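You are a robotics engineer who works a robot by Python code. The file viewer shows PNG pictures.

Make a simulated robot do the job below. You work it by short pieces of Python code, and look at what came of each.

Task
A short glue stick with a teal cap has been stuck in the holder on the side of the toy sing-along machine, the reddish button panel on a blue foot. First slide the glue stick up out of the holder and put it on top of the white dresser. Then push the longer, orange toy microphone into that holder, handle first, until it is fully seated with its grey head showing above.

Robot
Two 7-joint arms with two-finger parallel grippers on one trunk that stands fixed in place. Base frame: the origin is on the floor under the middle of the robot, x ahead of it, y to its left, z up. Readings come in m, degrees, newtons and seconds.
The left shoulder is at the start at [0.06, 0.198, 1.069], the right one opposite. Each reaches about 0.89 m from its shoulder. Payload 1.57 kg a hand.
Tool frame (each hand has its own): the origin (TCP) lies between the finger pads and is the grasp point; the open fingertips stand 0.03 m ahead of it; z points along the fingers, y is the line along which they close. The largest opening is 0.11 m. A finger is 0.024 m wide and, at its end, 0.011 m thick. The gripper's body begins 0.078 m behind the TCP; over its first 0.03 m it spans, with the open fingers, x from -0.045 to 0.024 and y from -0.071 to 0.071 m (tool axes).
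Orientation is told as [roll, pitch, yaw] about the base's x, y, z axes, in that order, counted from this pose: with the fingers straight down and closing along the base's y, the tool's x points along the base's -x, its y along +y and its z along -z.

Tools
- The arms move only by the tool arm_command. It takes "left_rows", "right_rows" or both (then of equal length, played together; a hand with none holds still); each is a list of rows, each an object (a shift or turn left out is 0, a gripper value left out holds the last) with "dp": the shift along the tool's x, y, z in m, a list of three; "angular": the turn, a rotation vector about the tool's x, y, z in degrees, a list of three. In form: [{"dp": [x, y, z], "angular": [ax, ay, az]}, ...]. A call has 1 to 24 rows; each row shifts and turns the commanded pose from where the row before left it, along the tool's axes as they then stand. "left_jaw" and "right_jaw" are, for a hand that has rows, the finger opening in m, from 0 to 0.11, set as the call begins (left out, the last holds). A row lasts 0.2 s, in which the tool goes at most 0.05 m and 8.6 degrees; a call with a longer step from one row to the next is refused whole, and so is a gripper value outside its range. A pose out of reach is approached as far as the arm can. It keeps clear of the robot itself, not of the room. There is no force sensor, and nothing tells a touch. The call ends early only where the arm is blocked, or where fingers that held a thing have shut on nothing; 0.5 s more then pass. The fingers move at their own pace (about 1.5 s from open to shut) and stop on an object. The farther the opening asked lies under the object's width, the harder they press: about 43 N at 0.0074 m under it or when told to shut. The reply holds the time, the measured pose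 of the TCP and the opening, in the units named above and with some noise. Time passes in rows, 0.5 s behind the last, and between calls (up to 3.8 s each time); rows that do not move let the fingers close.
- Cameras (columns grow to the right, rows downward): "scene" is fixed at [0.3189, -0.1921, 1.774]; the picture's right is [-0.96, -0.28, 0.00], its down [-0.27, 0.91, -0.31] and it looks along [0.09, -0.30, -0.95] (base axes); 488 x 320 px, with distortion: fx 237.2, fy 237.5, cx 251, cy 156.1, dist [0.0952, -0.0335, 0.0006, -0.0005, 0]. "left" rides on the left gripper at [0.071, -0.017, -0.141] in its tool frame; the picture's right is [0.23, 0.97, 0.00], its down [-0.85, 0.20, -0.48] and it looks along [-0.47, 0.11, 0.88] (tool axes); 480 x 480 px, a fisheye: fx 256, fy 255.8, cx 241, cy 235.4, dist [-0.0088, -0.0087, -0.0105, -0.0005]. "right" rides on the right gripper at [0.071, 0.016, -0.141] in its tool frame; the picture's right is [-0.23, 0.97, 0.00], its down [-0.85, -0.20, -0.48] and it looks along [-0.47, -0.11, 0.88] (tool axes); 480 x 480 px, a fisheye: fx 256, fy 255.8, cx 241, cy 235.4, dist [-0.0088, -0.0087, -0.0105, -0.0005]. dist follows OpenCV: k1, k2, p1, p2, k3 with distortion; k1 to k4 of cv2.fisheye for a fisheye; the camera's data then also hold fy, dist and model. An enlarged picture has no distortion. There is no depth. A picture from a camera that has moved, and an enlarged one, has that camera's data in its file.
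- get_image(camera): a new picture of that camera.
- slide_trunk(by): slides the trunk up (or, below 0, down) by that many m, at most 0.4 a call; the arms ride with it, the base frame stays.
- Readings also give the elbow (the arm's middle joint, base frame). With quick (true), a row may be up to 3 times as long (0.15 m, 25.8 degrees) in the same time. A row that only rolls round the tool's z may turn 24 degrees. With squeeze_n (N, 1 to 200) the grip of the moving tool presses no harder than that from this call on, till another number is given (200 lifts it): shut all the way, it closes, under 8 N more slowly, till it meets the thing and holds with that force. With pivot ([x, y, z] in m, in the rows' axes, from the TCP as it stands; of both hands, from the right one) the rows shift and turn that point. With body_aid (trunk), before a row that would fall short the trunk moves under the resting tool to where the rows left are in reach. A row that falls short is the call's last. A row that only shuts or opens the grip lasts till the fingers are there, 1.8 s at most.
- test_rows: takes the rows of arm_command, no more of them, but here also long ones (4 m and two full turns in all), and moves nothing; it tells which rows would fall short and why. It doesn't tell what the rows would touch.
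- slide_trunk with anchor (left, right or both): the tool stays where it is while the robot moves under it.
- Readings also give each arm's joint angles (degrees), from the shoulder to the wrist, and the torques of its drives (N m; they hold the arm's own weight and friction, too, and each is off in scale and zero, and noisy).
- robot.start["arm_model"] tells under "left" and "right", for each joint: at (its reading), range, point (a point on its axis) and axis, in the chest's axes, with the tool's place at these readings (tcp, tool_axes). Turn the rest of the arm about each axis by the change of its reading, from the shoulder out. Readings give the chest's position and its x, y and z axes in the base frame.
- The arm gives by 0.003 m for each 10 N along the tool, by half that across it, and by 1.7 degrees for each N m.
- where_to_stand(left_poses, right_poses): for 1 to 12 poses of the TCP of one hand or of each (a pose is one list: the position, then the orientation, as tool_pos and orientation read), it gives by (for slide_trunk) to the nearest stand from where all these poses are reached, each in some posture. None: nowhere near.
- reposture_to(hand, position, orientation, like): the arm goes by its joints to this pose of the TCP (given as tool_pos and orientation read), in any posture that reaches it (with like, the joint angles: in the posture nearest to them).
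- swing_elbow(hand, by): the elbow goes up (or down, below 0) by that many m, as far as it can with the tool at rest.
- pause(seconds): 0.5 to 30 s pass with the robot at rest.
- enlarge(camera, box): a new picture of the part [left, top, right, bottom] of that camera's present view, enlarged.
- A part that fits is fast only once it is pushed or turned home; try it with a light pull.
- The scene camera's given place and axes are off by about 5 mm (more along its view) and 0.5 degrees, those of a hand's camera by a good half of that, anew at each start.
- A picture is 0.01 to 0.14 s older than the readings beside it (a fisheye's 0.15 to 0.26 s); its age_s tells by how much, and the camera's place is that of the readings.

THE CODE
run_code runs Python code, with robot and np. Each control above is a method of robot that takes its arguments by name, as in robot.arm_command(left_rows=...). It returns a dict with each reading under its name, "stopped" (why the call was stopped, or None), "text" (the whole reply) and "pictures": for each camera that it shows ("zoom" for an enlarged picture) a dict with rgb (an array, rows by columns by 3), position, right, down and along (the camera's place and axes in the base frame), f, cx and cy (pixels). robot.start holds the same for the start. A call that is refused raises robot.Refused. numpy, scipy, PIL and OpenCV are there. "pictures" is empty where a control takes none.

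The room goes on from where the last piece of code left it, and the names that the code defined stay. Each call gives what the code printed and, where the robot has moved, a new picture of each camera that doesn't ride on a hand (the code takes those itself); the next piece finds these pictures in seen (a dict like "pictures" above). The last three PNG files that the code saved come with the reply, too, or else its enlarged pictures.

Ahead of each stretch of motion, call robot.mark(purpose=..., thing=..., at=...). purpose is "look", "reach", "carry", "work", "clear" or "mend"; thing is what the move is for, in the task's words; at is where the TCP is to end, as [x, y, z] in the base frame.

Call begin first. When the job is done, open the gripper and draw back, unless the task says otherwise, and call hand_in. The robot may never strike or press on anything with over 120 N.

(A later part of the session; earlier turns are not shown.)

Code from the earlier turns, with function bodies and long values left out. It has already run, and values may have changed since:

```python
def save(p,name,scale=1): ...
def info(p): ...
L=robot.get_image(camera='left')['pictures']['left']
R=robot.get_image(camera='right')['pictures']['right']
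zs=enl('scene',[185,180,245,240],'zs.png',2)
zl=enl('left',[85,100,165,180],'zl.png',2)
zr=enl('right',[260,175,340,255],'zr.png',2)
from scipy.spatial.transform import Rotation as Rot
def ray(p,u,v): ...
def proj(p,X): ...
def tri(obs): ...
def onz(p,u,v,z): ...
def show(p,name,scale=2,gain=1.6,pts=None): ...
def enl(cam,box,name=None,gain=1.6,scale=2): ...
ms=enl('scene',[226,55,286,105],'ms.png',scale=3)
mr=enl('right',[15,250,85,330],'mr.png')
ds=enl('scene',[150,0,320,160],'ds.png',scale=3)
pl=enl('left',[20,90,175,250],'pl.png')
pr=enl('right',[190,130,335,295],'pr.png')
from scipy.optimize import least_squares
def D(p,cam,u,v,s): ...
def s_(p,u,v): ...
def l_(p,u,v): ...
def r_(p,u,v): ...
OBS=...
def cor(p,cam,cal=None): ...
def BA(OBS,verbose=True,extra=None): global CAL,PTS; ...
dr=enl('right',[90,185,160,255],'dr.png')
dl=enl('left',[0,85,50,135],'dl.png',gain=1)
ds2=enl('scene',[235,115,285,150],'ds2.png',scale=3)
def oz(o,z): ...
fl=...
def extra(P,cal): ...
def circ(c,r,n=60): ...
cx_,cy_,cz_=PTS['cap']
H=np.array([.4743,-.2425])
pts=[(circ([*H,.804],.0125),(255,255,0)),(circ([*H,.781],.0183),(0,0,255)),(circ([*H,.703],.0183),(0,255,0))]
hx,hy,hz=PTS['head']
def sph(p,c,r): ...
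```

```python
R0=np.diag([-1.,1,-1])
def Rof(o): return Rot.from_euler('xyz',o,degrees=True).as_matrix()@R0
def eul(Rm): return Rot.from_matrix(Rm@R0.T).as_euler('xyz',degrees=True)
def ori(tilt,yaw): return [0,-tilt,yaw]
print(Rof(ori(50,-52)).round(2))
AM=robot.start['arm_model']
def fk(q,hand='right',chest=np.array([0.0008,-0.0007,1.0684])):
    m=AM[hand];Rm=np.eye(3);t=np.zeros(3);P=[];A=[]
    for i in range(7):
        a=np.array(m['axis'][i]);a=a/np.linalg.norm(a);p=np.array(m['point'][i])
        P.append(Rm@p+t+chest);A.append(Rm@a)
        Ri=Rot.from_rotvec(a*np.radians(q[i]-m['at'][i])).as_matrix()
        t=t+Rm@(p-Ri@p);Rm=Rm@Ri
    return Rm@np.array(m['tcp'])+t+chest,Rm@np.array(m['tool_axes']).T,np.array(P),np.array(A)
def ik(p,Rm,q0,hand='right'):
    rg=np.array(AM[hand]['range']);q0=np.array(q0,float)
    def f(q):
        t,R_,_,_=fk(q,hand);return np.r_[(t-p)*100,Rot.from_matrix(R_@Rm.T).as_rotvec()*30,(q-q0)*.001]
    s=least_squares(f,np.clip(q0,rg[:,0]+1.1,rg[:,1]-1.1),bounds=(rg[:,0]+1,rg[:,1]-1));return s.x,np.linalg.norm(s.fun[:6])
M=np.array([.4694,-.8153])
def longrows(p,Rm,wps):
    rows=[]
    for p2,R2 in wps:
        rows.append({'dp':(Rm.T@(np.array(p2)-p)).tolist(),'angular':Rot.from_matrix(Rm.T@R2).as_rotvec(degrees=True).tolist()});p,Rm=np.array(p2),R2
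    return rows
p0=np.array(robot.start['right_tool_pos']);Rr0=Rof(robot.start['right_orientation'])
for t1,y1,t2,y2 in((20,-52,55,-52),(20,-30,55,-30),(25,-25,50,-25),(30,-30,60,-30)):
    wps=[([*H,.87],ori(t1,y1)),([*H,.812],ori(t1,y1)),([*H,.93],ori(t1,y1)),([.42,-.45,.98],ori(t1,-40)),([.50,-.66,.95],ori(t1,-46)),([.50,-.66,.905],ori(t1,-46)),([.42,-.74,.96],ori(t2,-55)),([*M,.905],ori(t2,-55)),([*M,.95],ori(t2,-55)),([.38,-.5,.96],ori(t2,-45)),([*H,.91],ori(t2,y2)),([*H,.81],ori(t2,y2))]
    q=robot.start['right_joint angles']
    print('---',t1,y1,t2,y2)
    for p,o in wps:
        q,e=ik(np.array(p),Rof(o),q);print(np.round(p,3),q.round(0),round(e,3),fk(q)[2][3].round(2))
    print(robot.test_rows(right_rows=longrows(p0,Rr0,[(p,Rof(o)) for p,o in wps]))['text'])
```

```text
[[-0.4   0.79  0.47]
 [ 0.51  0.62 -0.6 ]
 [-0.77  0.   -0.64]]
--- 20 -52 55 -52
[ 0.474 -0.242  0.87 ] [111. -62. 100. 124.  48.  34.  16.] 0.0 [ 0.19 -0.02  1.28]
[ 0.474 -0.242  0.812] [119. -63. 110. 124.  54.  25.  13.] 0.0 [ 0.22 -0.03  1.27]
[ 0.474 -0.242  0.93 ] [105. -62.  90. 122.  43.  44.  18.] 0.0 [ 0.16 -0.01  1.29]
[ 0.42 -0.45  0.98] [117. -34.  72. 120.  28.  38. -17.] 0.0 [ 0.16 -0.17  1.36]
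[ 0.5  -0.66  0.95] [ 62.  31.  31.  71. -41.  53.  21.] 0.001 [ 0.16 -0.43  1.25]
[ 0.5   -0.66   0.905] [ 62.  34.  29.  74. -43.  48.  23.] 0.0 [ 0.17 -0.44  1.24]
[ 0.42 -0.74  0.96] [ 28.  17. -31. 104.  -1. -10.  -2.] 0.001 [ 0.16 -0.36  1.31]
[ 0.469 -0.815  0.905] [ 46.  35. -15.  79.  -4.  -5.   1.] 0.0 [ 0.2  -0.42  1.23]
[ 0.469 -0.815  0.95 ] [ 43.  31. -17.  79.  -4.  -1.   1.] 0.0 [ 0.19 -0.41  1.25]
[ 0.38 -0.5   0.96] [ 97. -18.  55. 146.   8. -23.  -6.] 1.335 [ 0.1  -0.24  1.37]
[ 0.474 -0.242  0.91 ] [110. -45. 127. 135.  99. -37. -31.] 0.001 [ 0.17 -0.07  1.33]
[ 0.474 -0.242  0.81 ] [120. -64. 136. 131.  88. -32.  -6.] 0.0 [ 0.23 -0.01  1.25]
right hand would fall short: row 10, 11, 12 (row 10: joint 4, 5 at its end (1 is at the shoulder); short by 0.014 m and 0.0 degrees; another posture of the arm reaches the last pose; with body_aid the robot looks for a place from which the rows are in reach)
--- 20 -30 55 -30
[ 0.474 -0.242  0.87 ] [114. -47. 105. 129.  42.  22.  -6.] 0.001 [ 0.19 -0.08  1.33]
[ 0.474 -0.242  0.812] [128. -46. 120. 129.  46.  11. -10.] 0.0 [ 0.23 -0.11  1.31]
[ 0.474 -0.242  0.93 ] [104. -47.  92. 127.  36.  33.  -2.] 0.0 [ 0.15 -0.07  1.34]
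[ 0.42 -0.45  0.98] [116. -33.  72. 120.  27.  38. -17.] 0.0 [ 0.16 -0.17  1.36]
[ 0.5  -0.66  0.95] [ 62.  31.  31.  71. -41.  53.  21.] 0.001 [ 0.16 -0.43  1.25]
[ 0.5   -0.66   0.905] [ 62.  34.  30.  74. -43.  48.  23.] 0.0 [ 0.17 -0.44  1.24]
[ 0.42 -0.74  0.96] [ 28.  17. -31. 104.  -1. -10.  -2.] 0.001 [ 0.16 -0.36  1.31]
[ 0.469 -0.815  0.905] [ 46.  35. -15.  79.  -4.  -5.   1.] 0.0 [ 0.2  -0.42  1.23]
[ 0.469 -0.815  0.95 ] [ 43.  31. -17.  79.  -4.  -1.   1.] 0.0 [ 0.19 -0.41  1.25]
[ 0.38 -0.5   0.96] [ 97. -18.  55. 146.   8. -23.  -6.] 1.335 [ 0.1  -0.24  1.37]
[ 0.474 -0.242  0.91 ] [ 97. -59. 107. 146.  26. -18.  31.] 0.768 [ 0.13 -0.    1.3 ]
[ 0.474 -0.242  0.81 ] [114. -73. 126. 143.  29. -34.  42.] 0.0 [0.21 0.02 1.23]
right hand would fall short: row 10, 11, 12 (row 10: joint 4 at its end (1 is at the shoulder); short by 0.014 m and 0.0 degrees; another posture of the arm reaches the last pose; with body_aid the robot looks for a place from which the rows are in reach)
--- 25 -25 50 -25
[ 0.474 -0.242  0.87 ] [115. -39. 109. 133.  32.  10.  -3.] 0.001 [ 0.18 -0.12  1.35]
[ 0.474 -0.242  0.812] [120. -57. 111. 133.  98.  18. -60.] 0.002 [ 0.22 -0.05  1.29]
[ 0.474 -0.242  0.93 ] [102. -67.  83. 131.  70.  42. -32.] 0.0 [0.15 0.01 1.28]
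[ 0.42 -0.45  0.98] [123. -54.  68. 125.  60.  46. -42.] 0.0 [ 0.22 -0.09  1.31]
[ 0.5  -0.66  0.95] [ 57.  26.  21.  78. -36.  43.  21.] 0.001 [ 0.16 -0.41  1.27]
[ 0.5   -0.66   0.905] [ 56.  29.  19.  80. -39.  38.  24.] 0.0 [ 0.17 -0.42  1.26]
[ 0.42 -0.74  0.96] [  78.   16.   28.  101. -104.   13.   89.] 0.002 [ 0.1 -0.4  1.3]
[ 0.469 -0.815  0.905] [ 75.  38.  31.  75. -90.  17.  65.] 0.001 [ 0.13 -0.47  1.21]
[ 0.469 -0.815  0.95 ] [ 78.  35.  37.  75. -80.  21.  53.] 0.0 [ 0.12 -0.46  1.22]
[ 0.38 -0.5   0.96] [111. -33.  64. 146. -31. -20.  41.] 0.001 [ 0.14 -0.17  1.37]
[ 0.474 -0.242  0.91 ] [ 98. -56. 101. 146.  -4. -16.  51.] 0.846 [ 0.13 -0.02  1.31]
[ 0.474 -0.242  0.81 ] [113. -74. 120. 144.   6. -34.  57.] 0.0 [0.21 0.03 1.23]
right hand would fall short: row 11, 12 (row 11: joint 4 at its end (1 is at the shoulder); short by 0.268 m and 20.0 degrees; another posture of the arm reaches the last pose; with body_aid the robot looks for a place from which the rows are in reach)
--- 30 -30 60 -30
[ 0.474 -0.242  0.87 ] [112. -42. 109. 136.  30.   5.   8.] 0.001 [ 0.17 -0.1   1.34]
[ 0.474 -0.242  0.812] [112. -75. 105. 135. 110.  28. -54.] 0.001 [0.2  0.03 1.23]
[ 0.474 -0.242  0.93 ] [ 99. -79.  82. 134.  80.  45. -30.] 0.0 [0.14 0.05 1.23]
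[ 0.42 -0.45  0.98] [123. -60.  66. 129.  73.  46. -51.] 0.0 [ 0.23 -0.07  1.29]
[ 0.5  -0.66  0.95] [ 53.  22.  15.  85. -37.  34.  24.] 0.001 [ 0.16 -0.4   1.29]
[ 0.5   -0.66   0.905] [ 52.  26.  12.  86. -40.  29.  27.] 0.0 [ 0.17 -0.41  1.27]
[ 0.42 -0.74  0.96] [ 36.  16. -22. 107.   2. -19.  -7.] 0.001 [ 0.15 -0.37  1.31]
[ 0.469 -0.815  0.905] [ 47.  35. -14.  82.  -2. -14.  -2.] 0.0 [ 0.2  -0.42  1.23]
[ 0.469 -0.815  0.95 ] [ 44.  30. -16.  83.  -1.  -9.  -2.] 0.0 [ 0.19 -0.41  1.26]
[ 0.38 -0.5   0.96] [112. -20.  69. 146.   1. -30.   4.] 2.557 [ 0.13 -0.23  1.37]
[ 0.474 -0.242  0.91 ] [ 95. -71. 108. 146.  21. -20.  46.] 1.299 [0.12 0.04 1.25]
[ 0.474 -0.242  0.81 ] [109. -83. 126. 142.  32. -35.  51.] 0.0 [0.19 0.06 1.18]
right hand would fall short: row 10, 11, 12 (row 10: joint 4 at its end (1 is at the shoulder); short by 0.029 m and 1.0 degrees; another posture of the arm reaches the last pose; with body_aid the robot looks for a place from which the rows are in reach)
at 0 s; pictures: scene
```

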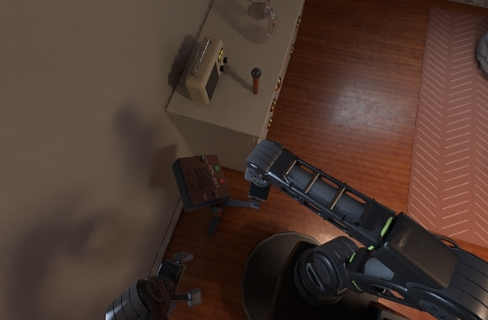

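```python
for n,o in dict(radio_front_near=s_(ds,570,610),radio_back_near=s_(ds,465,598),jug=s_(ds,870,253)).items(): print(n,oz(o,.797))
print('knob',oz(s_(ds,662,402),.84))
for t1,y1,t2,y2 in((15,-28,25,-15),(15,-28,30,-15),(20,-28,35,-20),(10,-28,32,-25)):
    wps=[([*H,.87],ori(t1,y1)),([*H,.812],ori(t1,y1)),([*H,.95],ori(t1,y1)),([.47,-.45,.98],ori(t1,-38)),([.53,-.66,.95],ori(t1,-45)),([.53,-.66,.905],ori(t1,-45)),([.52,-.66,.98],ori(t1+5,-45)),([.44,-.78,1.01],ori(t2,-55)),([*M,.945],ori(t2,-55)),([*M,.99],ori(t2,-55)),([.45,-.5,1.01],ori(t2,-40)),([*H,.99],ori(t2,y2)),([*H,.84],ori(t2,y2))]
    q=robot.start['right_joint angles']
    print('---',t1,y1,t2,y2)
    for p,o in wps:
        q,e=ik(np.array(p),Rof(o),q);print(np.round(p,3),q.round(0),round(e,3),fk(q)[2][3].round(2))
    print(robot.test_rows(right_rows=longrows(p0,Rr0,[(p,Rof(o)) for p,o in wps]))['text'])
```

```text
radio_front_near [ 0.661  -0.6994  0.797 ]
radio_back_near [ 0.7409 -0.6863  0.797 ]
jug [ 0.5355 -1.0885  0.797 ]
knob [ 0.6391 -0.8676  0.84  ]
--- 15 -28 25 -15
[ 0.474 -0.242  0.87 ] [ 19.  19.  20. 125. -60.  39.  74.] 0.001 [ 0.19 -0.32  1.32]
[ 0.474 -0.242  0.812] [ 17.  27.  15. 125. -73.  34.  86.] 0.0 [ 0.23 -0.33  1.3 ]
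[ 0.474 -0.242  0.95 ] [ 18.   9.  23. 122. -44.  47.  61.] 0.0 [ 0.14 -0.31  1.35]
[ 0.47 -0.45  0.98] [ 34.   6.  13. 106. -31.  49.  31.] 0.0 [ 0.12 -0.33  1.34]
[ 0.53 -0.66  0.95] [ 46.  38.  12.  53. -27.  63.  12.] 0.001 [ 0.22 -0.42  1.22]
[ 0.53  -0.66   0.905] [ 47.  40.  11.  57. -27.  57.  13.] 0.0 [ 0.22 -0.42  1.21]
[ 0.52 -0.66  0.98] [ 47.  30.  12.  63. -27.  56.  13.] 0.0 [ 0.19 -0.41  1.26]
[ 0.44 -0.78  1.01] [ 58.  33.  11.  50. -22.  58.   7.] 0.0 [ 0.17 -0.43  1.24]
[ 0.469 -0.815  0.945] [ 56.  54.  11.  22. -23.  64.   2.] 0.001 [ 0.22 -0.46  1.14]
[ 0.469 -0.815  0.99 ] [ 54.  55.  11.  13. -22.  71.   1.] 0.489 [ 0.23 -0.45  1.14]
[ 0.45 -0.5   1.01] [ 47.  -2.  18. 111. -32.  39.  28.] 0.001 [ 0.08 -0.31  1.36]
[ 0.474 -0.242  0.99 ] [ 31.  -2.  36. 128. -44.  38.  48.] 0.0 [ 0.09 -0.3   1.36]
[ 0.474 -0.242  0.84 ] [ 32.  21.  30. 135. -96.  32.  93.] 0.001 [ 0.19 -0.35  1.31]
right hand would fall short: row 10 (row 10: the arm is stretched; short by 0.02 m and 0.0 degrees; another posture of the arm reaches the last pose; with body_aid the robot looks for a place from which the rows are in reach)
--- 15 -28 30 -15
[ 0.474 -0.242  0.87 ] [ 19.  19.  20. 125. -60.  39.  74.] 0.001 [ 0.19 -0.32  1.32]
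[ 0.474 -0.242  0.812] [ 17.  27.  15. 125. -73.  34.  86.] 0.0 [ 0.23 -0.33  1.3 ]
[ 0.474 -0.242  0.95 ] [ 18.   9.  23. 122. -44.  47.  61.] 0.0 [ 0.14 -0.31  1.35]
[ 0.47 -0.45  0.98] [ 34.   6.  13. 106. -31.  49.  31.] 0.0 [ 0.12 -0.33  1.34]
[ 0.53 -0.66  0.95] [ 46.  38.  12.  53. -27.  63.  12.] 0.001 [ 0.22 -0.42  1.22]
[ 0.53  -0.66   0.905] [ 47.  40.  11.  57. -27.  57.  13.] 0.0 [ 0.22 -0.42  1.21]
[ 0.52 -0.66  0.98] [ 47.  30.  12.  63. -27.  56.  13.] 0.0 [ 0.19 -0.41  1.26]
[ 0.44 -0.78  1.01] [ 59.  28.  10.  60. -23.  48.   9.] 0.0 [ 0.16 -0.42  1.26]
[ 0.469 -0.815  0.945] [ 58.  44.  10.  43. -23.  49.   7.] 0.0 [ 0.19 -0.45  1.19]
[ 0.469 -0.815  0.99 ] [ 56.  43.  11.  37. -23.  56.   5.] 0.0 [ 0.2  -0.45  1.19]
[ 0.45 -0.5   1.01] [ 50.  -5.  21. 116. -36.  32.  32.] 0.0 [ 0.07 -0.3   1.36]
[ 0.474 -0.242  0.99 ] [ 36.  -5.  41. 133. -50.  32.  55.] 0.0 [ 0.07 -0.29  1.37]
[ 0.474 -0.242  0.84 ] [  41.   23.   39.  138. -111.   37.  105.] 0.001 [ 0.19 -0.37  1.3 ]
every row is in reach
--- 20 -28 35 -20
[ 0.474 -0.242  0.87 ] [115. -45. 105. 129.  41.  21.  -8.] 0.001 [ 0.19 -0.09  1.33]
[ 0.474 -0.242  0.812] [128. -46. 119. 129.  51.  11. -18.] 0.0 [ 0.23 -0.11  1.31]
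[ 0.474 -0.242  0.95 ] [101. -50.  87. 126.  39.  38.  -7.] 0.0 [ 0.14 -0.06  1.33]
[ 0.47 -0.45  0.98] [128. -38.  83. 111.  33.  42. -18.] 0.0 [ 0.2  -0.17  1.34]
[ 0.53 -0.66  0.95] [ 58.  36.  33.  63. -44.  57.  21.] 0.001 [ 0.18 -0.43  1.23]
[ 0.53  -0.66   0.905] [ 59.  39.  31.  66. -46.  52.  23.] 0.0 [ 0.19 -0.44  1.22]
[ 0.52 -0.66  0.98] [ 62.  29.  33.  71. -43.  51.  23.] 0.0 [ 0.16 -0.42  1.26]
[ 0.44 -0.78  1.01] [ 74.  26.  32.  68. -40.  42.  19.] 0.0 [ 0.12 -0.43  1.26]
[ 0.469 -0.815  0.945] [ 68.  41.  29.  54. -44.  41.  18.] 0.0 [ 0.16 -0.46  1.2 ]
[ 0.469 -0.815  0.99 ] [ 67.  39.  31.  50. -42.  47.  15.] 0.0 [ 0.16 -0.46  1.21]
[ 0.45 -0.5   1.01] [ 64.  -8.  33. 121. -40.  24.  37.] 0.0 [ 0.07 -0.29  1.37]
[ 0.474 -0.242  0.99 ] [ 73. -19.  75. 136. -40.  21.  55.] 0.0 [ 0.07 -0.21  1.38]
[ 0.474 -0.242  0.84 ] [ 128.  -33.  125.  141. -148.   14.  171.] 0.516 [ 0.2  -0.16  1.34]
every row is in reach
--- 10 -28 32 -25
[ 0.474 -0.242  0.87 ] [ 18.  20.  18. 121. -50.  41.  64.] 0.001 [ 0.19 -0.32  1.32]
[ 0.474 -0.242  0.812] [ 16.  28.  13. 121. -60.  35.  73.] 0.0 [ 0.23 -0.32  1.3 ]
[ 0.474 -0.242  0.95 ] [ 16.  11.  20. 117. -38.  51.  54.] 0.0 [ 0.15 -0.31  1.34]
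[ 0.47 -0.45  0.98] [ 33.   9.  11. 101. -28.  55.  27.] 0.0 [ 0.13 -0.34  1.34]
[ 0.53 -0.66  0.95] [ 44.  45.  10.  40. -25.  73.   8.] 0.001 [ 0.24 -0.42  1.2 ]
[ 0.53  -0.66   0.905] [ 45.  46.  10.  45. -25.  67.   9.] 0.0 [ 0.24 -0.42  1.19]
[ 0.52 -0.66  0.98] [ 45.  35.  10.  54. -25.  65.  10.] 0.0 [ 0.21 -0.41  1.24]
[ 0.44 -0.78  1.01] [ 57.  26.   8.  63. -21.  44.   9.] 0.0 [ 0.15 -0.42  1.27]
[ 0.469 -0.815  0.945] [ 57.  41.   8.  48. -22.  44.   7.] 0.0 [ 0.19 -0.45  1.2 ]
[ 0.469 -0.815  0.99 ] [ 56.  40.   8.  43. -21.  50.   6.] 0.0 [ 0.19 -0.44  1.21]
[ 0.45 -0.5   1.01] [ 50.  -6.  20. 118. -39.  30.  35.] 0.0 [ 0.07 -0.3   1.36]
[ 0.474 -0.242  0.99 ] [ 32.  -2.  42. 133. -62.  39.  76.] 0.0 [ 0.08 -0.29  1.36]
[ 0.474 -0.242  0.84 ] [  34.   26.   36.  138. -111.   45.  117.] 0.0 [ 0.2  -0.36  1.29]
every row is in reach
at 0 s; pictures: scene
```

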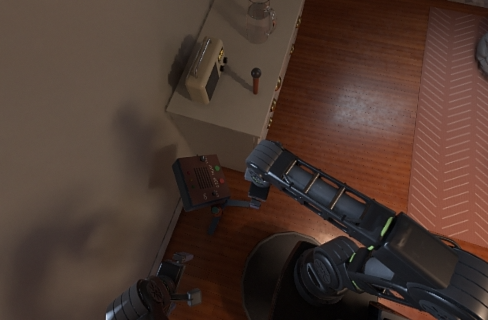

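```python
from scipy.spatial.transform import Slerp
from scipy.ndimage import gaussian_filter1d
CMD=[p0.copy(),Rof([0,0,0])]
def plan(wps,vmax=.04,wmax=7.,blend=.015,n=None):
    P=[CMD[0]]+[np.array(w[0],float) for w in wps];Rs=Rot.from_matrix([CMD[1]]+[w[1] for w in wps])
    seg=[max(np.linalg.norm(P[i+1]-P[i]),np.degrees((Rs[i].inv()*Rs[i+1]).magnitude())*vmax/wmax,1e-6) for i in range(len(wps))]
    s=np.r_[0,np.cumsum(seg)];N=600;ss=np.linspace(0,s[-1],N)
    X=np.stack([np.interp(ss,s,[p[k] for p in P]) for k in range(3)],1)
    if len(wps)>1:
        Xp=np.r_[2*X[0]-X[:0:-1],X,2*X[-1]-X[-2::-1]]
        X=gaussian_filter1d(Xp,blend/s[-1]*N,axis=0)[N-1:2*N-1]
    sl=Slerp(s,Rs)
    for k in ([n] if n else range(2,80)):
        w=np.minimum(1,np.minimum(np.arange(k)+.6,np.arange(k)[::-1]+.6)/2.6)
        if n or s[-1]*w.max()/w.sum()<=vmax:break
    u=np.clip(np.cumsum(w)/w.sum()*s[-1],0,s[-1])
    return [(np.array([np.interp(a,ss,X[:,j]) for j in range(3)]),sl(a).as_matrix()) for a in u]
LOG=[]
def rep(r):
    LOG.append(r)
    print('t',r['t'],'stopped',r['stopped'],'pos',r['right_tool_pos'],'ori',r['right_orientation'],'open',r['right_opening'],'\n err mm',((np.array(r['right_tool_pos'])-CMD[0])*1000).round(1),'cmd ori',eul(CMD[1]).round(1),'\n q',r['right_joint angles'],'tau',r['right_joint torques'],'chest',r['chest position'])
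def go(wps,jaw=None,squeeze=None,test=True,**kw):
    global CMD
    path=plan(wps,**kw);rows=longrows(CMD[0],CMD[1],path)
    assert len(rows)<=24,len(rows)
    if test:
        t=robot.test_rows(right_rows=rows)['text']
        assert 'every row is in reach' in t,t
    a={}
    if jaw is not None:a['right_jaw']=jaw
    if squeeze is not None:a['squeeze_n']=squeeze
    r=robot.arm_command(right_rows=rows,**a);CMD=[path[-1][0],path[-1][1]];print(len(rows),'rows');rep(r);return r
def grip(jaw,squeeze=None,n=1):
    a={} if squeeze is None else {'squeeze_n':squeeze}
    r=robot.arm_command(right_rows=[{'dp':[0,0,0]}]*n,right_jaw=jaw,**a);rep(r);return r
def look(cam,c,half,name=None,pts=None,gain=1.6):
    f=robot.get_image(camera=cam)['pictures'][cam];u,v=proj(cor(f,cam),c)[0];h,w=f['rgb'].shape[:2]
    z=enl(cam,[max(0,u-half),max(0,v-half),min(w,u+half),min(h,v+half)])
    if name: show(cor(z,cam),name,3 if cam=='scene' else 2,gain,pts)
    return z
up=np.array([0,0,1.])
Rg=Rof(ori(13,-28));G=np.r_[H,.7945]-.022*Rg[:,2]
robot.mark(purpose='reach',thing='glue stick',at=G.round(4).tolist())
r=go([(G+.11*up+[-.01,0,0],Rg),(G+.04*up,Rg)],jaw=.048)
print(r['text'])
HP=[(circ([*H,.804],.0125),(255,255,0)),(circ([*H,.781],.0183),(0,0,255)),(circ([*H,.703],.0183),(0,255,0))]
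g1r=look('right',[*H,.79],75,'a.png',HP);g1l=look('left',[*H,.80],45,'b.png',HP)
```

```text
10 rows
t 3.0 stopped None pos [0.4697, -0.2379, 0.8557] ori [0.2, -12.9, -28.1] open 0.0479 
 err mm [-0.2  2.3 -0.2] cmd ori [ -0. -13. -28.] 
 q [43.7, 26.9, 47.6, 125.3, -70.9, 47.9, 80.6] tau [-3.18, -12.03, 5.49, -4.65, -0.09, -0.02, 0.11] chest [0.0011, -0.0018, 1.0684]
t: 3.0
left_tool_pos: [0.4607, -0.0308, 1.0616]
left_orientation: [0.1, 0.1, 0.0]
left_opening: 0.1099
left_joint angles: [-52.3, 29.9, -21.5, 86.6, -6.5, 76.3, 34.6]
left_joint torques: [-4.61, -10.23, 0.54, -6.18, -0.11, -0.03, -0.04]
left_elbow: [0.1818, 0.1569, 1.3516]
right_tool_pos: [0.4697, -0.2379, 0.8557]
right_orientation: [0.2, -12.9, -28.1]
right_opening: 0.0479
right_joint angles: [43.7, 26.9, 47.6, 125.3, -70.9, 47.9, 80.6]
right_joint torques: [-3.18, -12.03, 5.49, -4.65, -0.09, -0.02, 0.11]
right_elbow: [0.1954, -0.3722, 1.2852]
right joints allow a turn about the tool's z of: [90.0, -250.0]
trunk travel left (down, up): [-0.517, 0.073]
chest position: [0.0011, -0.0018, 1.0684]
chest axes: [[1.0, 0.0, -0.0015], [0.0, 1.0, 0.0008], [0.0015, -0.0008, 1.0]]
at 3 s; pictures: scene, a.png, b.png
```

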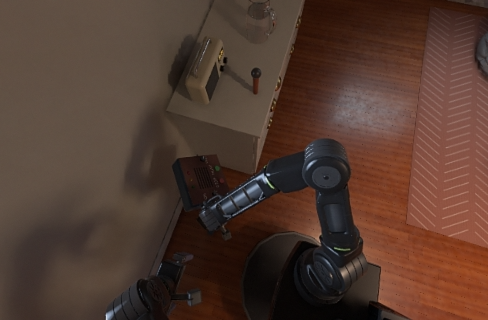

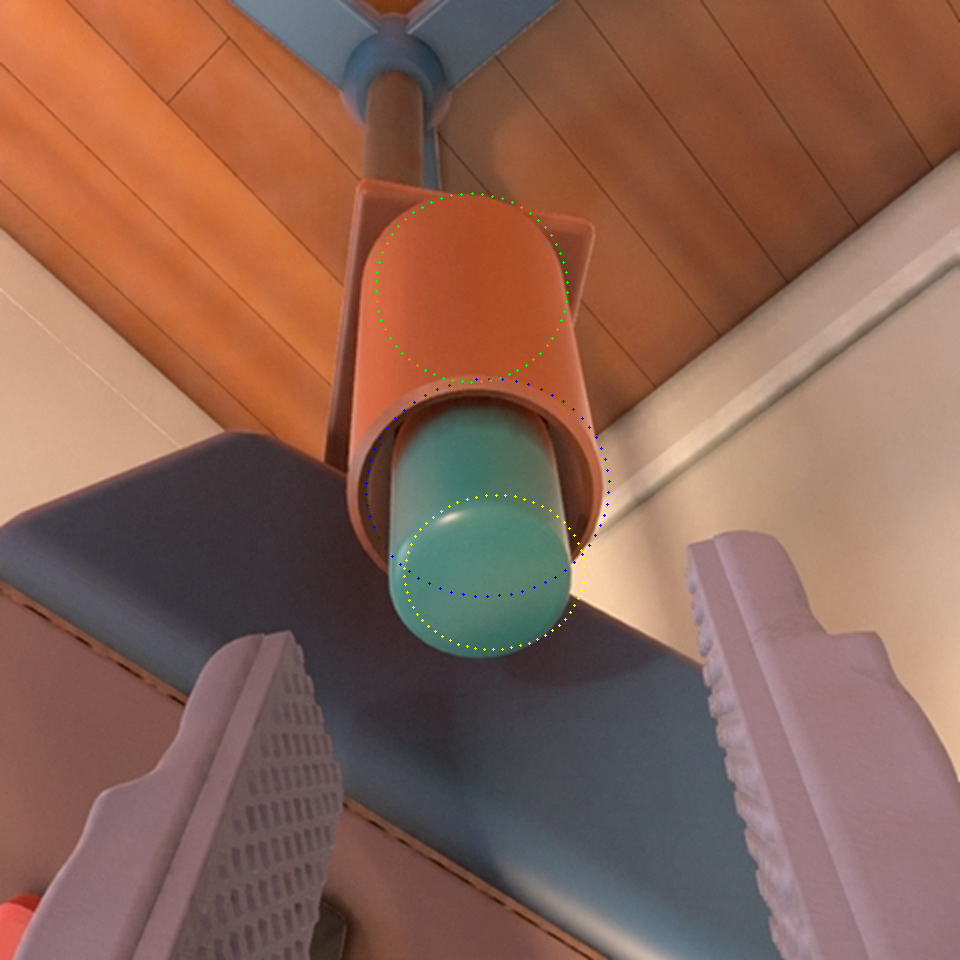

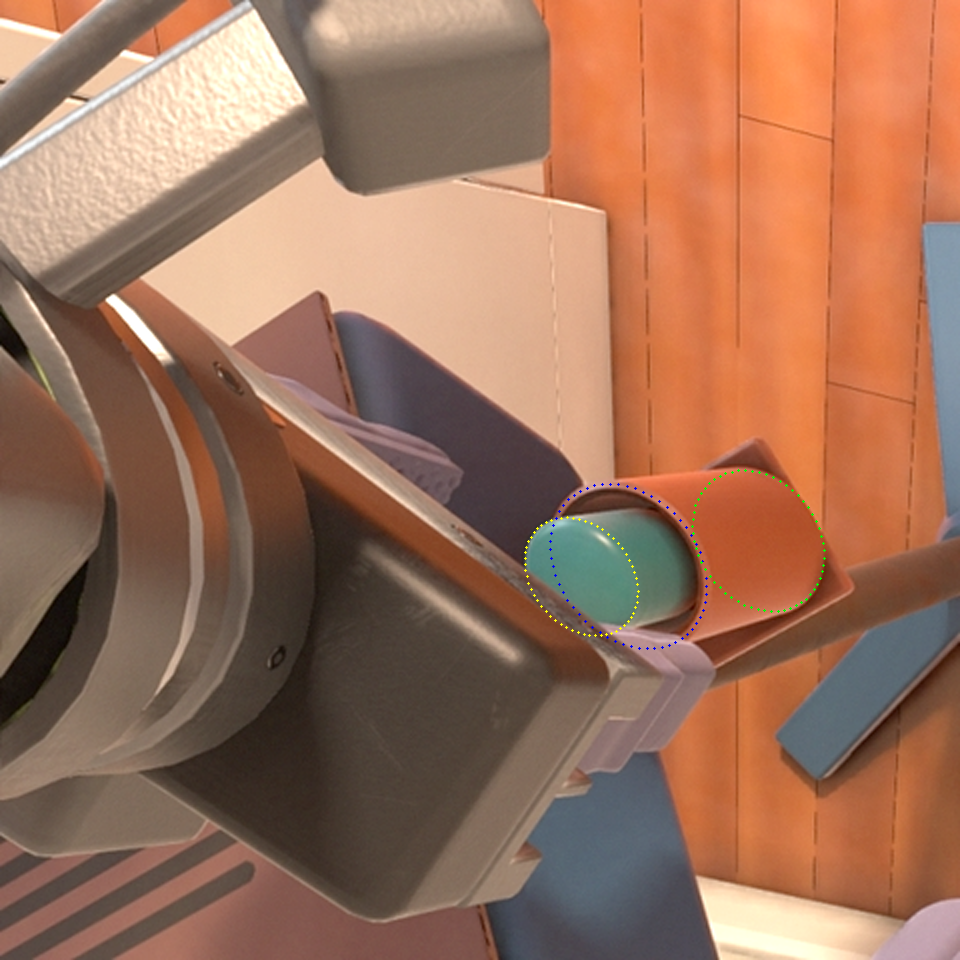

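```python
for i in range(4):
    x=robot.get_image(camera='right');print([k for k in x][:6],x['pictures']['right']['position'],x['pictures']['right']['along'],x['pictures']['right']['age_s'])
print(g1r['position'])
Rm=Rof(r['right_orientation']);pm=np.array(r['right_tool_pos'])
print('cam in tool',Rm.T@(g1r['position']-pm), Rr0.T@(R['position']-p0))
def toolpts(p,Rm,w):
    return np.array([p+Rm@[x,s*w/2,z] for s in(-1,1) for x,z in [(x,.03) for x in np.linspace(-.012,.012,13)]+[(x,z) for x in(-.012,.012) for z in np.linspace(0,.03,16)]])
g1r2=look('right',[*H,.82],105,'a.png',HP+[(toolpts(pm,Rm,.0479),(255,0,0))])
```

```text
['stopped', 'text', 'taken', 'pictures'] [ 0.3869 -0.178   0.9768] [ 0.5244 -0.3992 -0.7521] 0.163
['stopped', 'text', 'taken', 'pictures'] [ 0.3869 -0.178   0.9768] [ 0.5244 -0.3992 -0.7521] 0.163
['stopped', 'text', 'taken', 'pictures'] [ 0.3869 -0.178   0.9768] [ 0.5244 -0.3992 -0.7521] 0.163
['stopped', 'text', 'taken', 'pictures'] [ 0.3869 -0.178   0.9768] [ 0.5244 -0.3992 -0.7521] 0.163
[ 0.3869 -0.178   0.9768]
cam in tool [ 0.0716626   0.01433049 -0.14059932] [ 0.07097258  0.01721929 -0.1390465 ]
at 3 s; pictures: a.png
```

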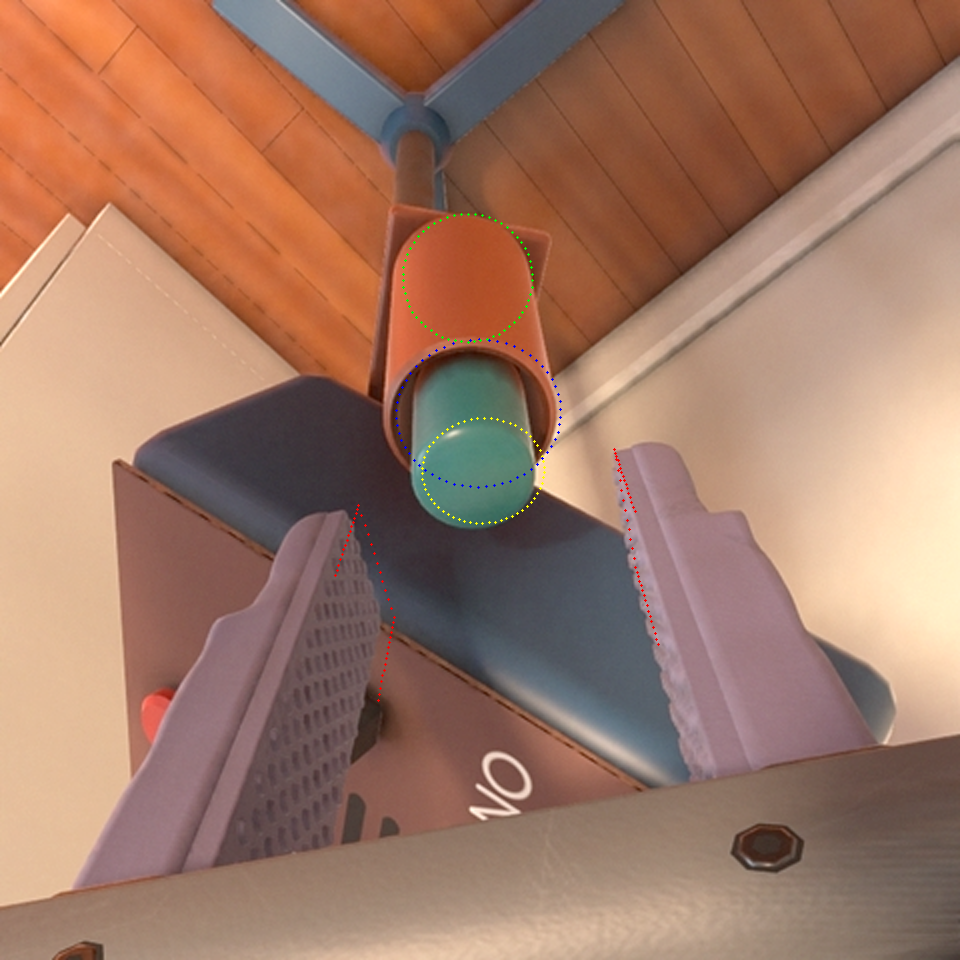

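```python
for o in (r_(g1r,228,40),r_(g1r,168,104),r_(g1r2,137,26),r_(g1r2,104,73)): print(oz(o,0))
OBS['pc1'].append(r_(g1r,361,189));OBS['pc2'].append(r_(g1r,592,228));OBS['cap'].append(r_(g1r,481,584))
OBS['A'].append(r_(g1r2,114,461));OBS['ON'].append(r_(g1r2,506,776))
for o in (r_(g1r,228,40),r_(g1r,168,104),r_(g1r2,137,26),r_(g1r2,104,73)):
    for n in OBS:
        if n.startswith('fl') and np.linalg.norm(oz(o,0)-PTS[n])<.012: OBS[n].append(o);print('add',n)
BA(OBS,extra=extra)
CT=np.array([.071,.016,-.141])
Mc=lambda p:np.stack([p['right'],p['down'],p['along']],1)
RC=Rot.from_matrix([Rr0.T@Mc(R),Rm.T@Mc(g1r)]).mean().as_matrix();print(RC.round(4))
def tcp(p=None):
    p=p or robot.get_image(camera='right')['pictures']['right']
    Rt=Rot.from_matrix(Mc(p)@RC.T).as_matrix();return p['position']-Rt@CT,Rt
print(tcp(R)[0],tcp()[0],CMD[0],eul(tcp()[1]))
H=PTS['cap'][:2].copy();zc=PTS['cap'][2]
HP=[(circ([*H,zc-.001],.0125),(255,255,0)),(circ([*H,zc-.024],.0183),(0,0,255)),(circ([*H,zc-.102],.0183),(0,255,0))]
show(cor(g1r2,'right'),'a.png',pts=HP+[(toolpts(*tcp(),.0479),(255,0,0))])
```

```text
[ 0.4821 -0.4185  0.    ]
[ 0.482  -0.4735  0.    ]
[ 0.3468 -0.4743  0.    ]
[ 0.3495 -0.5249  0.    ]
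add fl1
add fl0
scene [ 7.7  2.4 -5.1] [ 0.34  0.18 -0.18]
left [-4.1 -0.6 -0.2] [-0.16 -0.1   0.14]
right [2.8 0.1 0.4] [ 0.22  0.16 -0.13]
A [ 0.4311 -0.3198  0.767 ] [0.0007, 0.0003, 0.0008, 0.0004]
B [ 0.5532 -0.4769  0.7666] [0.0002, 0.0002, 0.0001]
C [ 0.5448 -0.2322  0.8721] [0.0001, 0.0001]
D [ 0.6656 -0.3901  0.8725] [0.0, 0.0]
ON [ 0.5173 -0.2749  0.8394] [0.0002, 0.0003, 0.0003, 0.0004]
OFF [ 0.4803 -0.2993  0.8056] [0.0002, 0.0001, 0.0003]
STOP [ 0.5088 -0.3535  0.7987] [0.0005, 0.0008, 0.0011]
red [ 0.4875 -0.3653  0.7886] [0.0007, 0.0007, 0.0006]
green [ 0.5246 -0.4126  0.788 ] [0.0001, 0.0001, 0.0001]
pc1 [ 0.447  -0.2441  0.7055] [0.0006, 0.0002, 0.0003, 0.0003]
pc2 [ 0.48   -0.2176  0.7062] [0.0006, 0.0002, 0.0003, 0.0005]
f1a [ 0.3798 -0.4103  0.0248] [0.0008, 0.0001, 0.0007]
f1b [ 0.3714 -0.3743  0.0243] [0.0007, 0.0002, 0.0005]
f2a [ 0.6006 -0.1223  0.0205] [0.0006, 0.0006]
f2b [ 0.5612 -0.1186  0.0227] [0.0001, 0.0001]
f3a [ 0.7162 -0.4969  0.0211] [0.0009, 0.0009]
f3b [ 0.7415 -0.4698  0.0125] [0.0005, 0.0005]
cap [ 0.473  -0.2432  0.8086] [0.0004, 0.0004, 0.0003, 0.0004]
head [ 0.4678 -0.8112  0.9404] [0.0002, 0.0002]
dback [ 0.8327 -0.6008  0.8007] [0.0004, 0.0004]
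dfront [ 0.3853 -0.5993  0.8005] [0.0005, 0.0006, 0.0008]
dfrontlow [ 0.3852 -0.6003  0.7811] [0.0004, 0.0003, 0.0]
fl0 [ 4.821e-01 -4.747e-01  1.000e-04] [0.0004, 0.0005, 0.0008, 0.0004]
fl1 [ 0.4822 -0.4194  0.    ] [0.0001, 0.0005, 0.0006, 0.0003]
fl2 [ 4.706e-01 -3.045e-01 -1.000e-04] [0.0005, 0.0005]
fl3 [ 0.4712 -0.2489 -0.    ] [0.0006, 0.0006]
fl4 [ 0.4711 -0.1884  0.    ] [0.0006, 0.0006]
fl5 [ 0.4715 -0.1343  0.    ] [0.0, 0.0]
[[-2.266e-01 -8.549e-01 -4.667e-01]
 [ 9.740e-01 -1.986e-01 -1.090e-01]
 [ 5.000e-04 -4.792e-01  8.777e-01]]
[ 0.31838509 -0.3352126   1.08199342] [ 0.46844639 -0.23896822  0.85509929] [ 0.46993036 -0.24017662  0.85593614] [  0.29301906 -12.88169053 -28.15332439]
at 3 s; pictures: a.png
```

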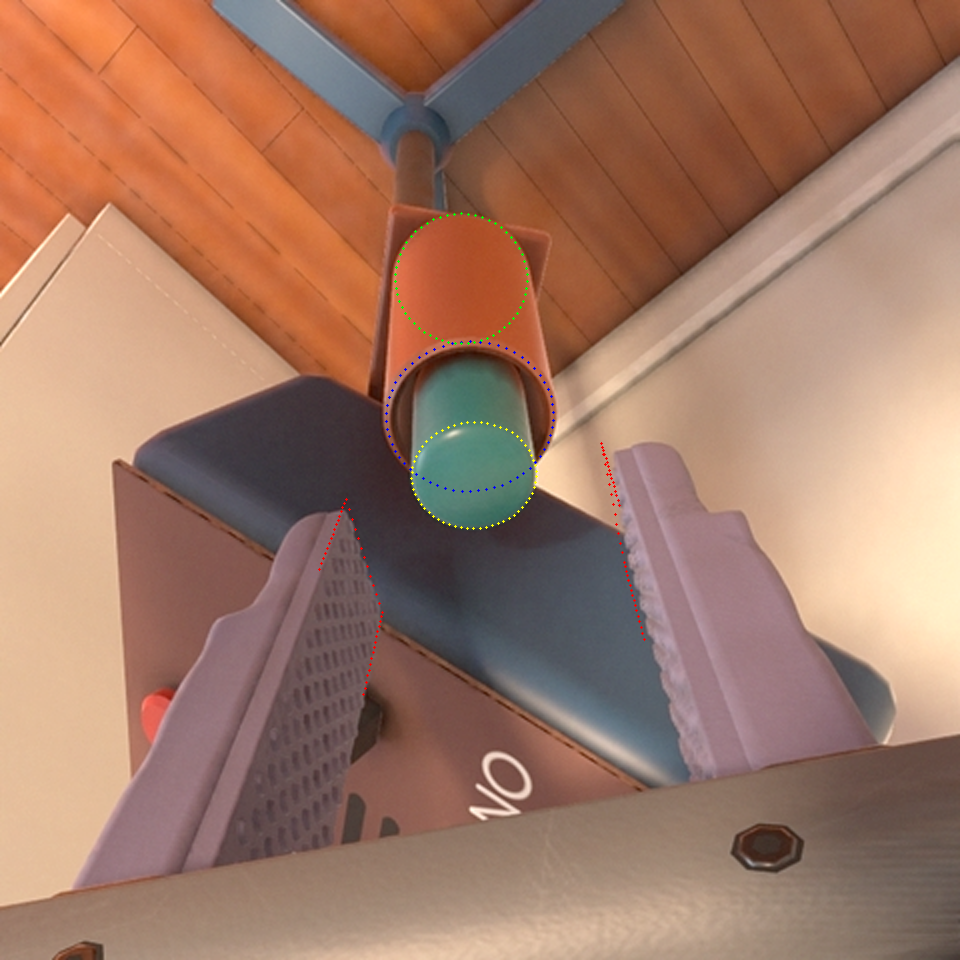

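```python
print(L['position'],g1l['position'],L['along'],g1l['along'])
pt,Rt=tcp()
g1l2=look('left',[*H,.815],30,'b.png',HP+[(toolpts(pt,Rt,.0479),(255,0,0)),(toolpts(pt,Rt,.0479+.022),(255,0,255))])
g1s=look('scene',[*H,.83],30,'c.png',HP+[(toolpts(pt,Rt,.0479),(255,0,0))])
```

```text
[ 0.3904 -0.0458  1.2013] [ 0.3903 -0.0462  1.2016] [ 0.4666  0.1093 -0.8778] [ 0.4656  0.1101 -0.8782]
at 3 s; pictures: b.png, c.png
```

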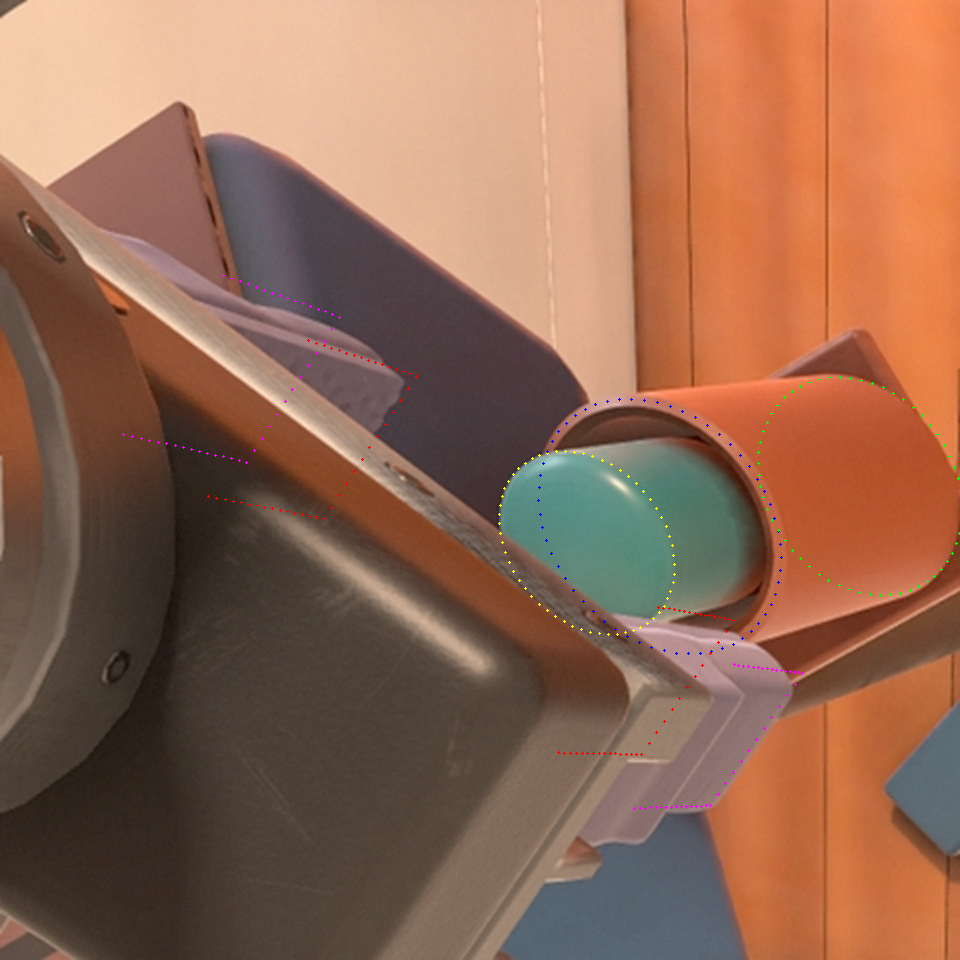

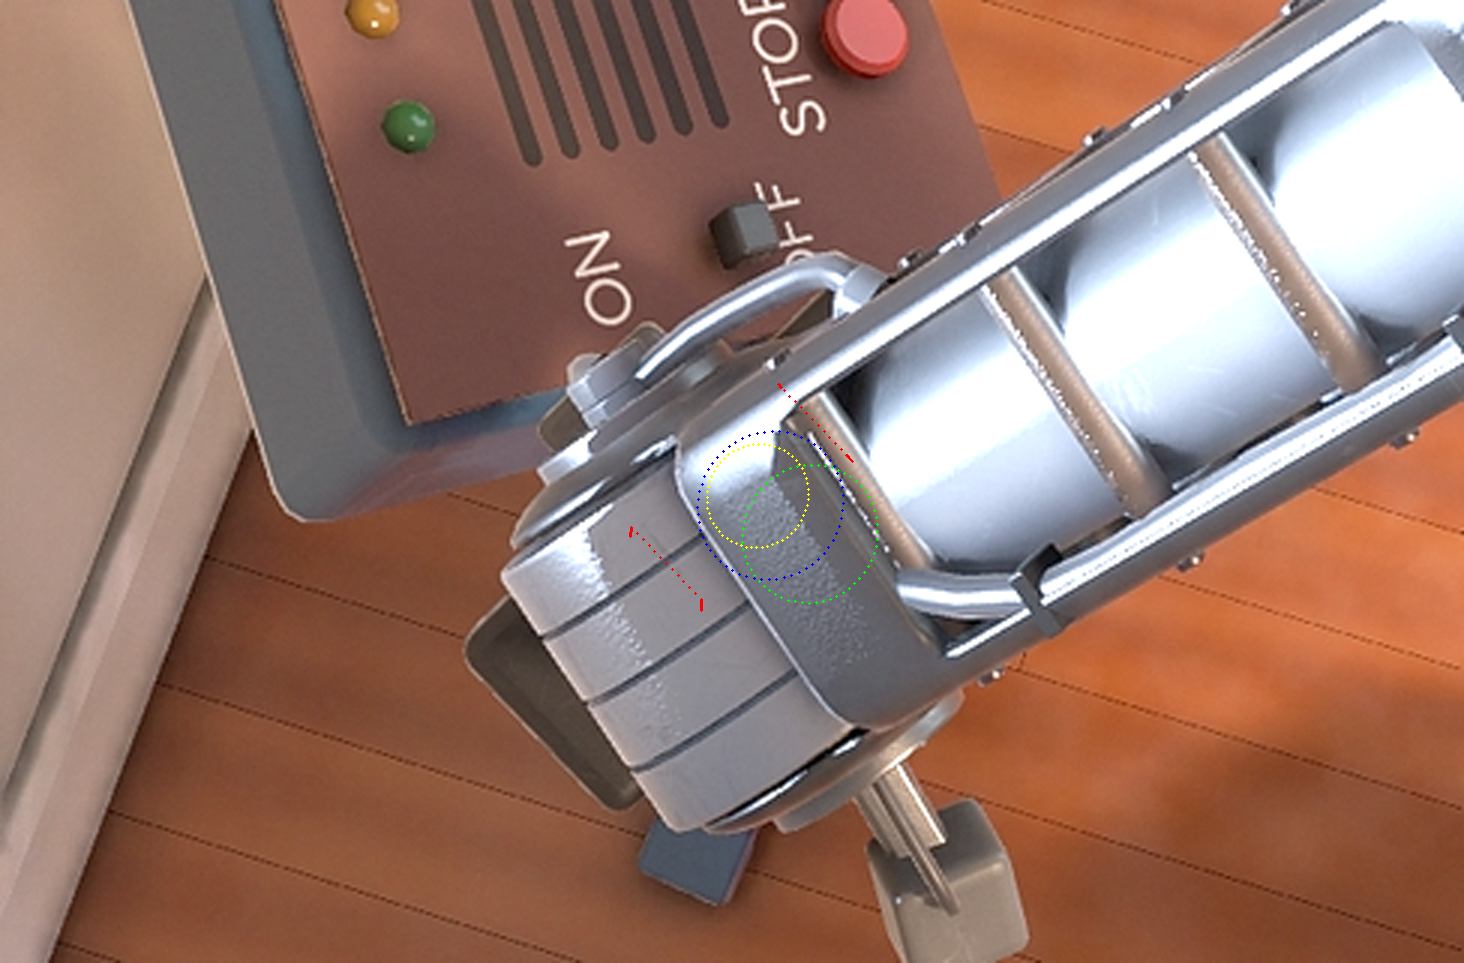

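```python
CMD[0]=tcp()[0]
G=np.r_[H,.7973]-.022*Rg[:,2]-.0004*Rg[:,1]
robot.mark(purpose='reach',thing='glue stick',at=G.round(4).tolist())
r=go([(G,Rg)],vmax=.018)
pt,Rt=tcp();print(pt,(pt-CMD[0])*1000,eul(Rt))
TP=[(toolpts(pt,Rt,.0479),(255,0,0))]
g2r=look('right',[*H,.79],70,'a.png',HP+TP);g2l=look('left',[*H,.80],45,'b.png',HP+TP)
```

```text
4 rows
t 4.3 stopped None pos [0.4688, -0.2414, 0.8187] ori [0.2, -12.8, -28.1] open 0.0479 
 err mm [ 0.4 -0.2 -0. ] cmd ori [ -0. -13. -28.] 
 q [41.7, 31.4, 42.6, 125.6, -78.3, 45.7, 85.7] tau [-3.91, -11.48, 5.41, -4.15, -0.26, 0.04, 0.22] chest [0.0012, -0.0018, 1.0684]
[ 0.46831227 -0.24207306  0.81986194] [-0.11850314 -0.87614228  1.12579957] [  0.31161024 -12.80620182 -28.16766757]
at 4 s; pictures: scene, a.png, b.png
```

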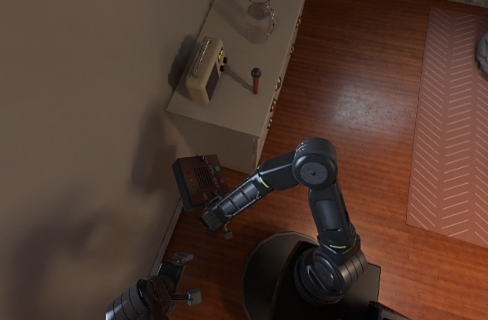

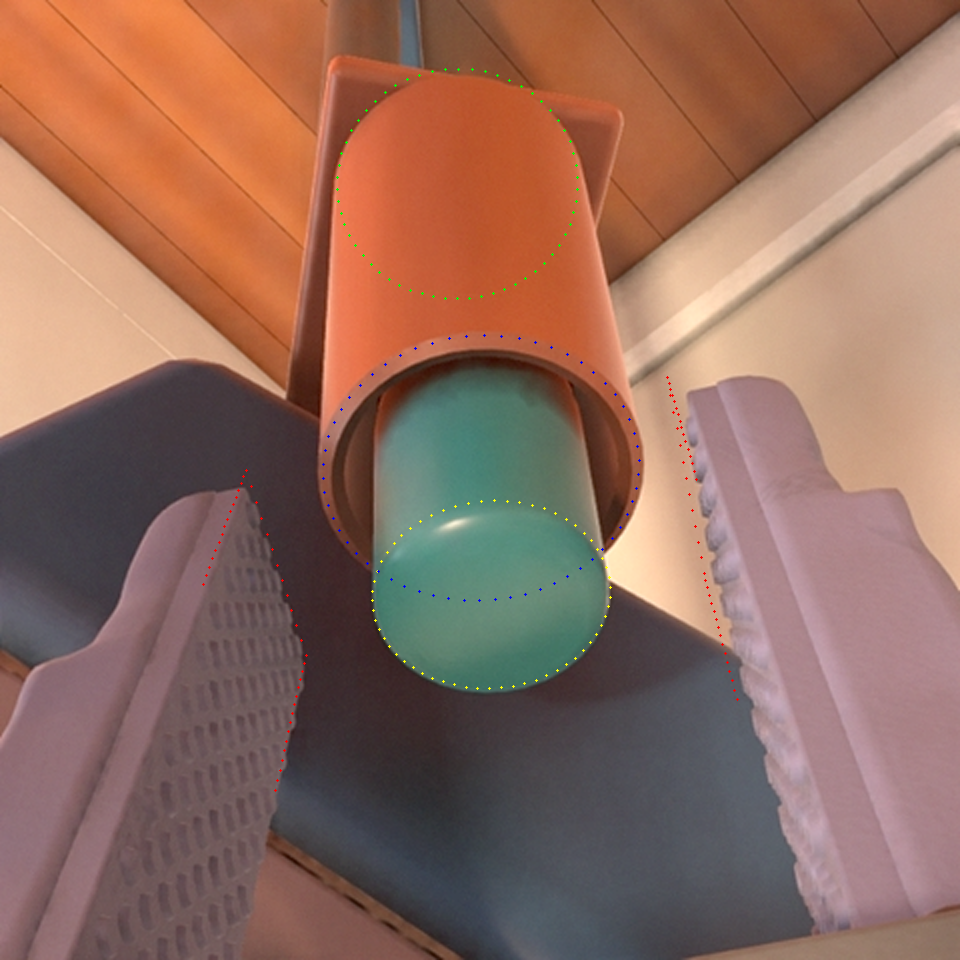

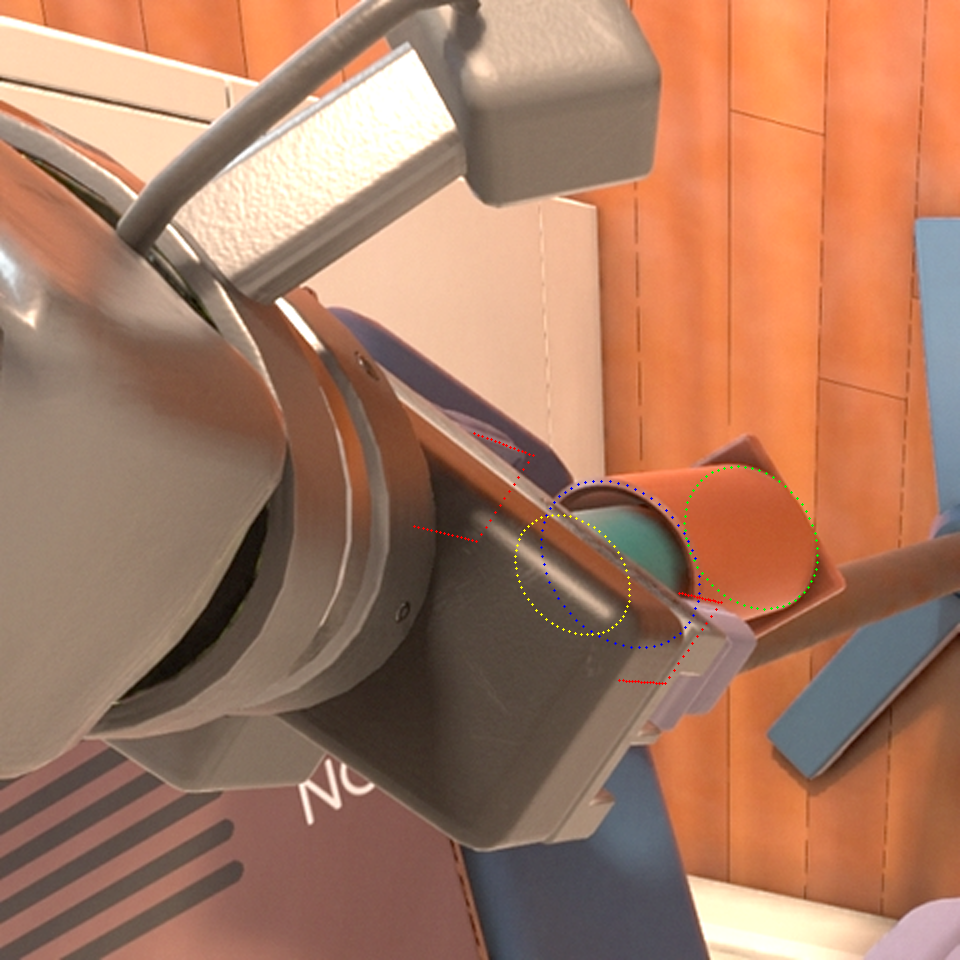

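```python
r=grip(0.012,squeeze=35)
assert .019<r['right_opening']<.028
g3r=look('right',[*H,.79],70,'a.png',HP)
robot.mark(purpose='work',thing='glue stick',at=(G+.025*up).round(4).tolist())
r=go([(G+.025*up,Rg)],vmax=.007)
pt,Rt=tcp();print(pt,(pt-CMD[0])*1000,eul(Rt))
g4r=look('right',[*H,.79],70,'b.png',HP);g4l=look('left',[*H,.80],45,'c.png',HP)
```

```text
t 5.8 stopped None pos [0.4691, -0.2425, 0.821] ori [-0.1, -12.9, -28.1] open 0.0233 
 err mm [ 0.7 -1.3  2.3] cmd ori [ -0. -13. -28.] 
 q [41.3, 31.6, 42.5, 125.4, -78.3, 46.1, 85.9] tau [-4.01, -11.85, 5.21, -4.0, -0.23, 0.0, 0.19] chest [0.0012, -0.0018, 1.0684]
6 rows
t 7.3 stopped None pos [0.4688, -0.2398, 0.8442] ori [-0.1, -12.9, -28.1] open 0.0233 
 err mm [0.4 1.4 0.5] cmd ori [ -0. -13. -28.] 
 q [43.3, 28.5, 46.4, 125.3, -73.4, 47.8, 82.2] tau [-3.28, -12.58, 5.9, -4.7, -0.11, 0.03, 0.12] chest [0.0012, -0.0018, 1.0684]
[ 0.4670639  -0.2412097   0.84415068] [-1.36687358 -0.01279044  0.41454342] [ -0.07424025 -12.8549822  -28.14046872]
at 7 s; pictures: scene, a.png, b.png, c.png
```

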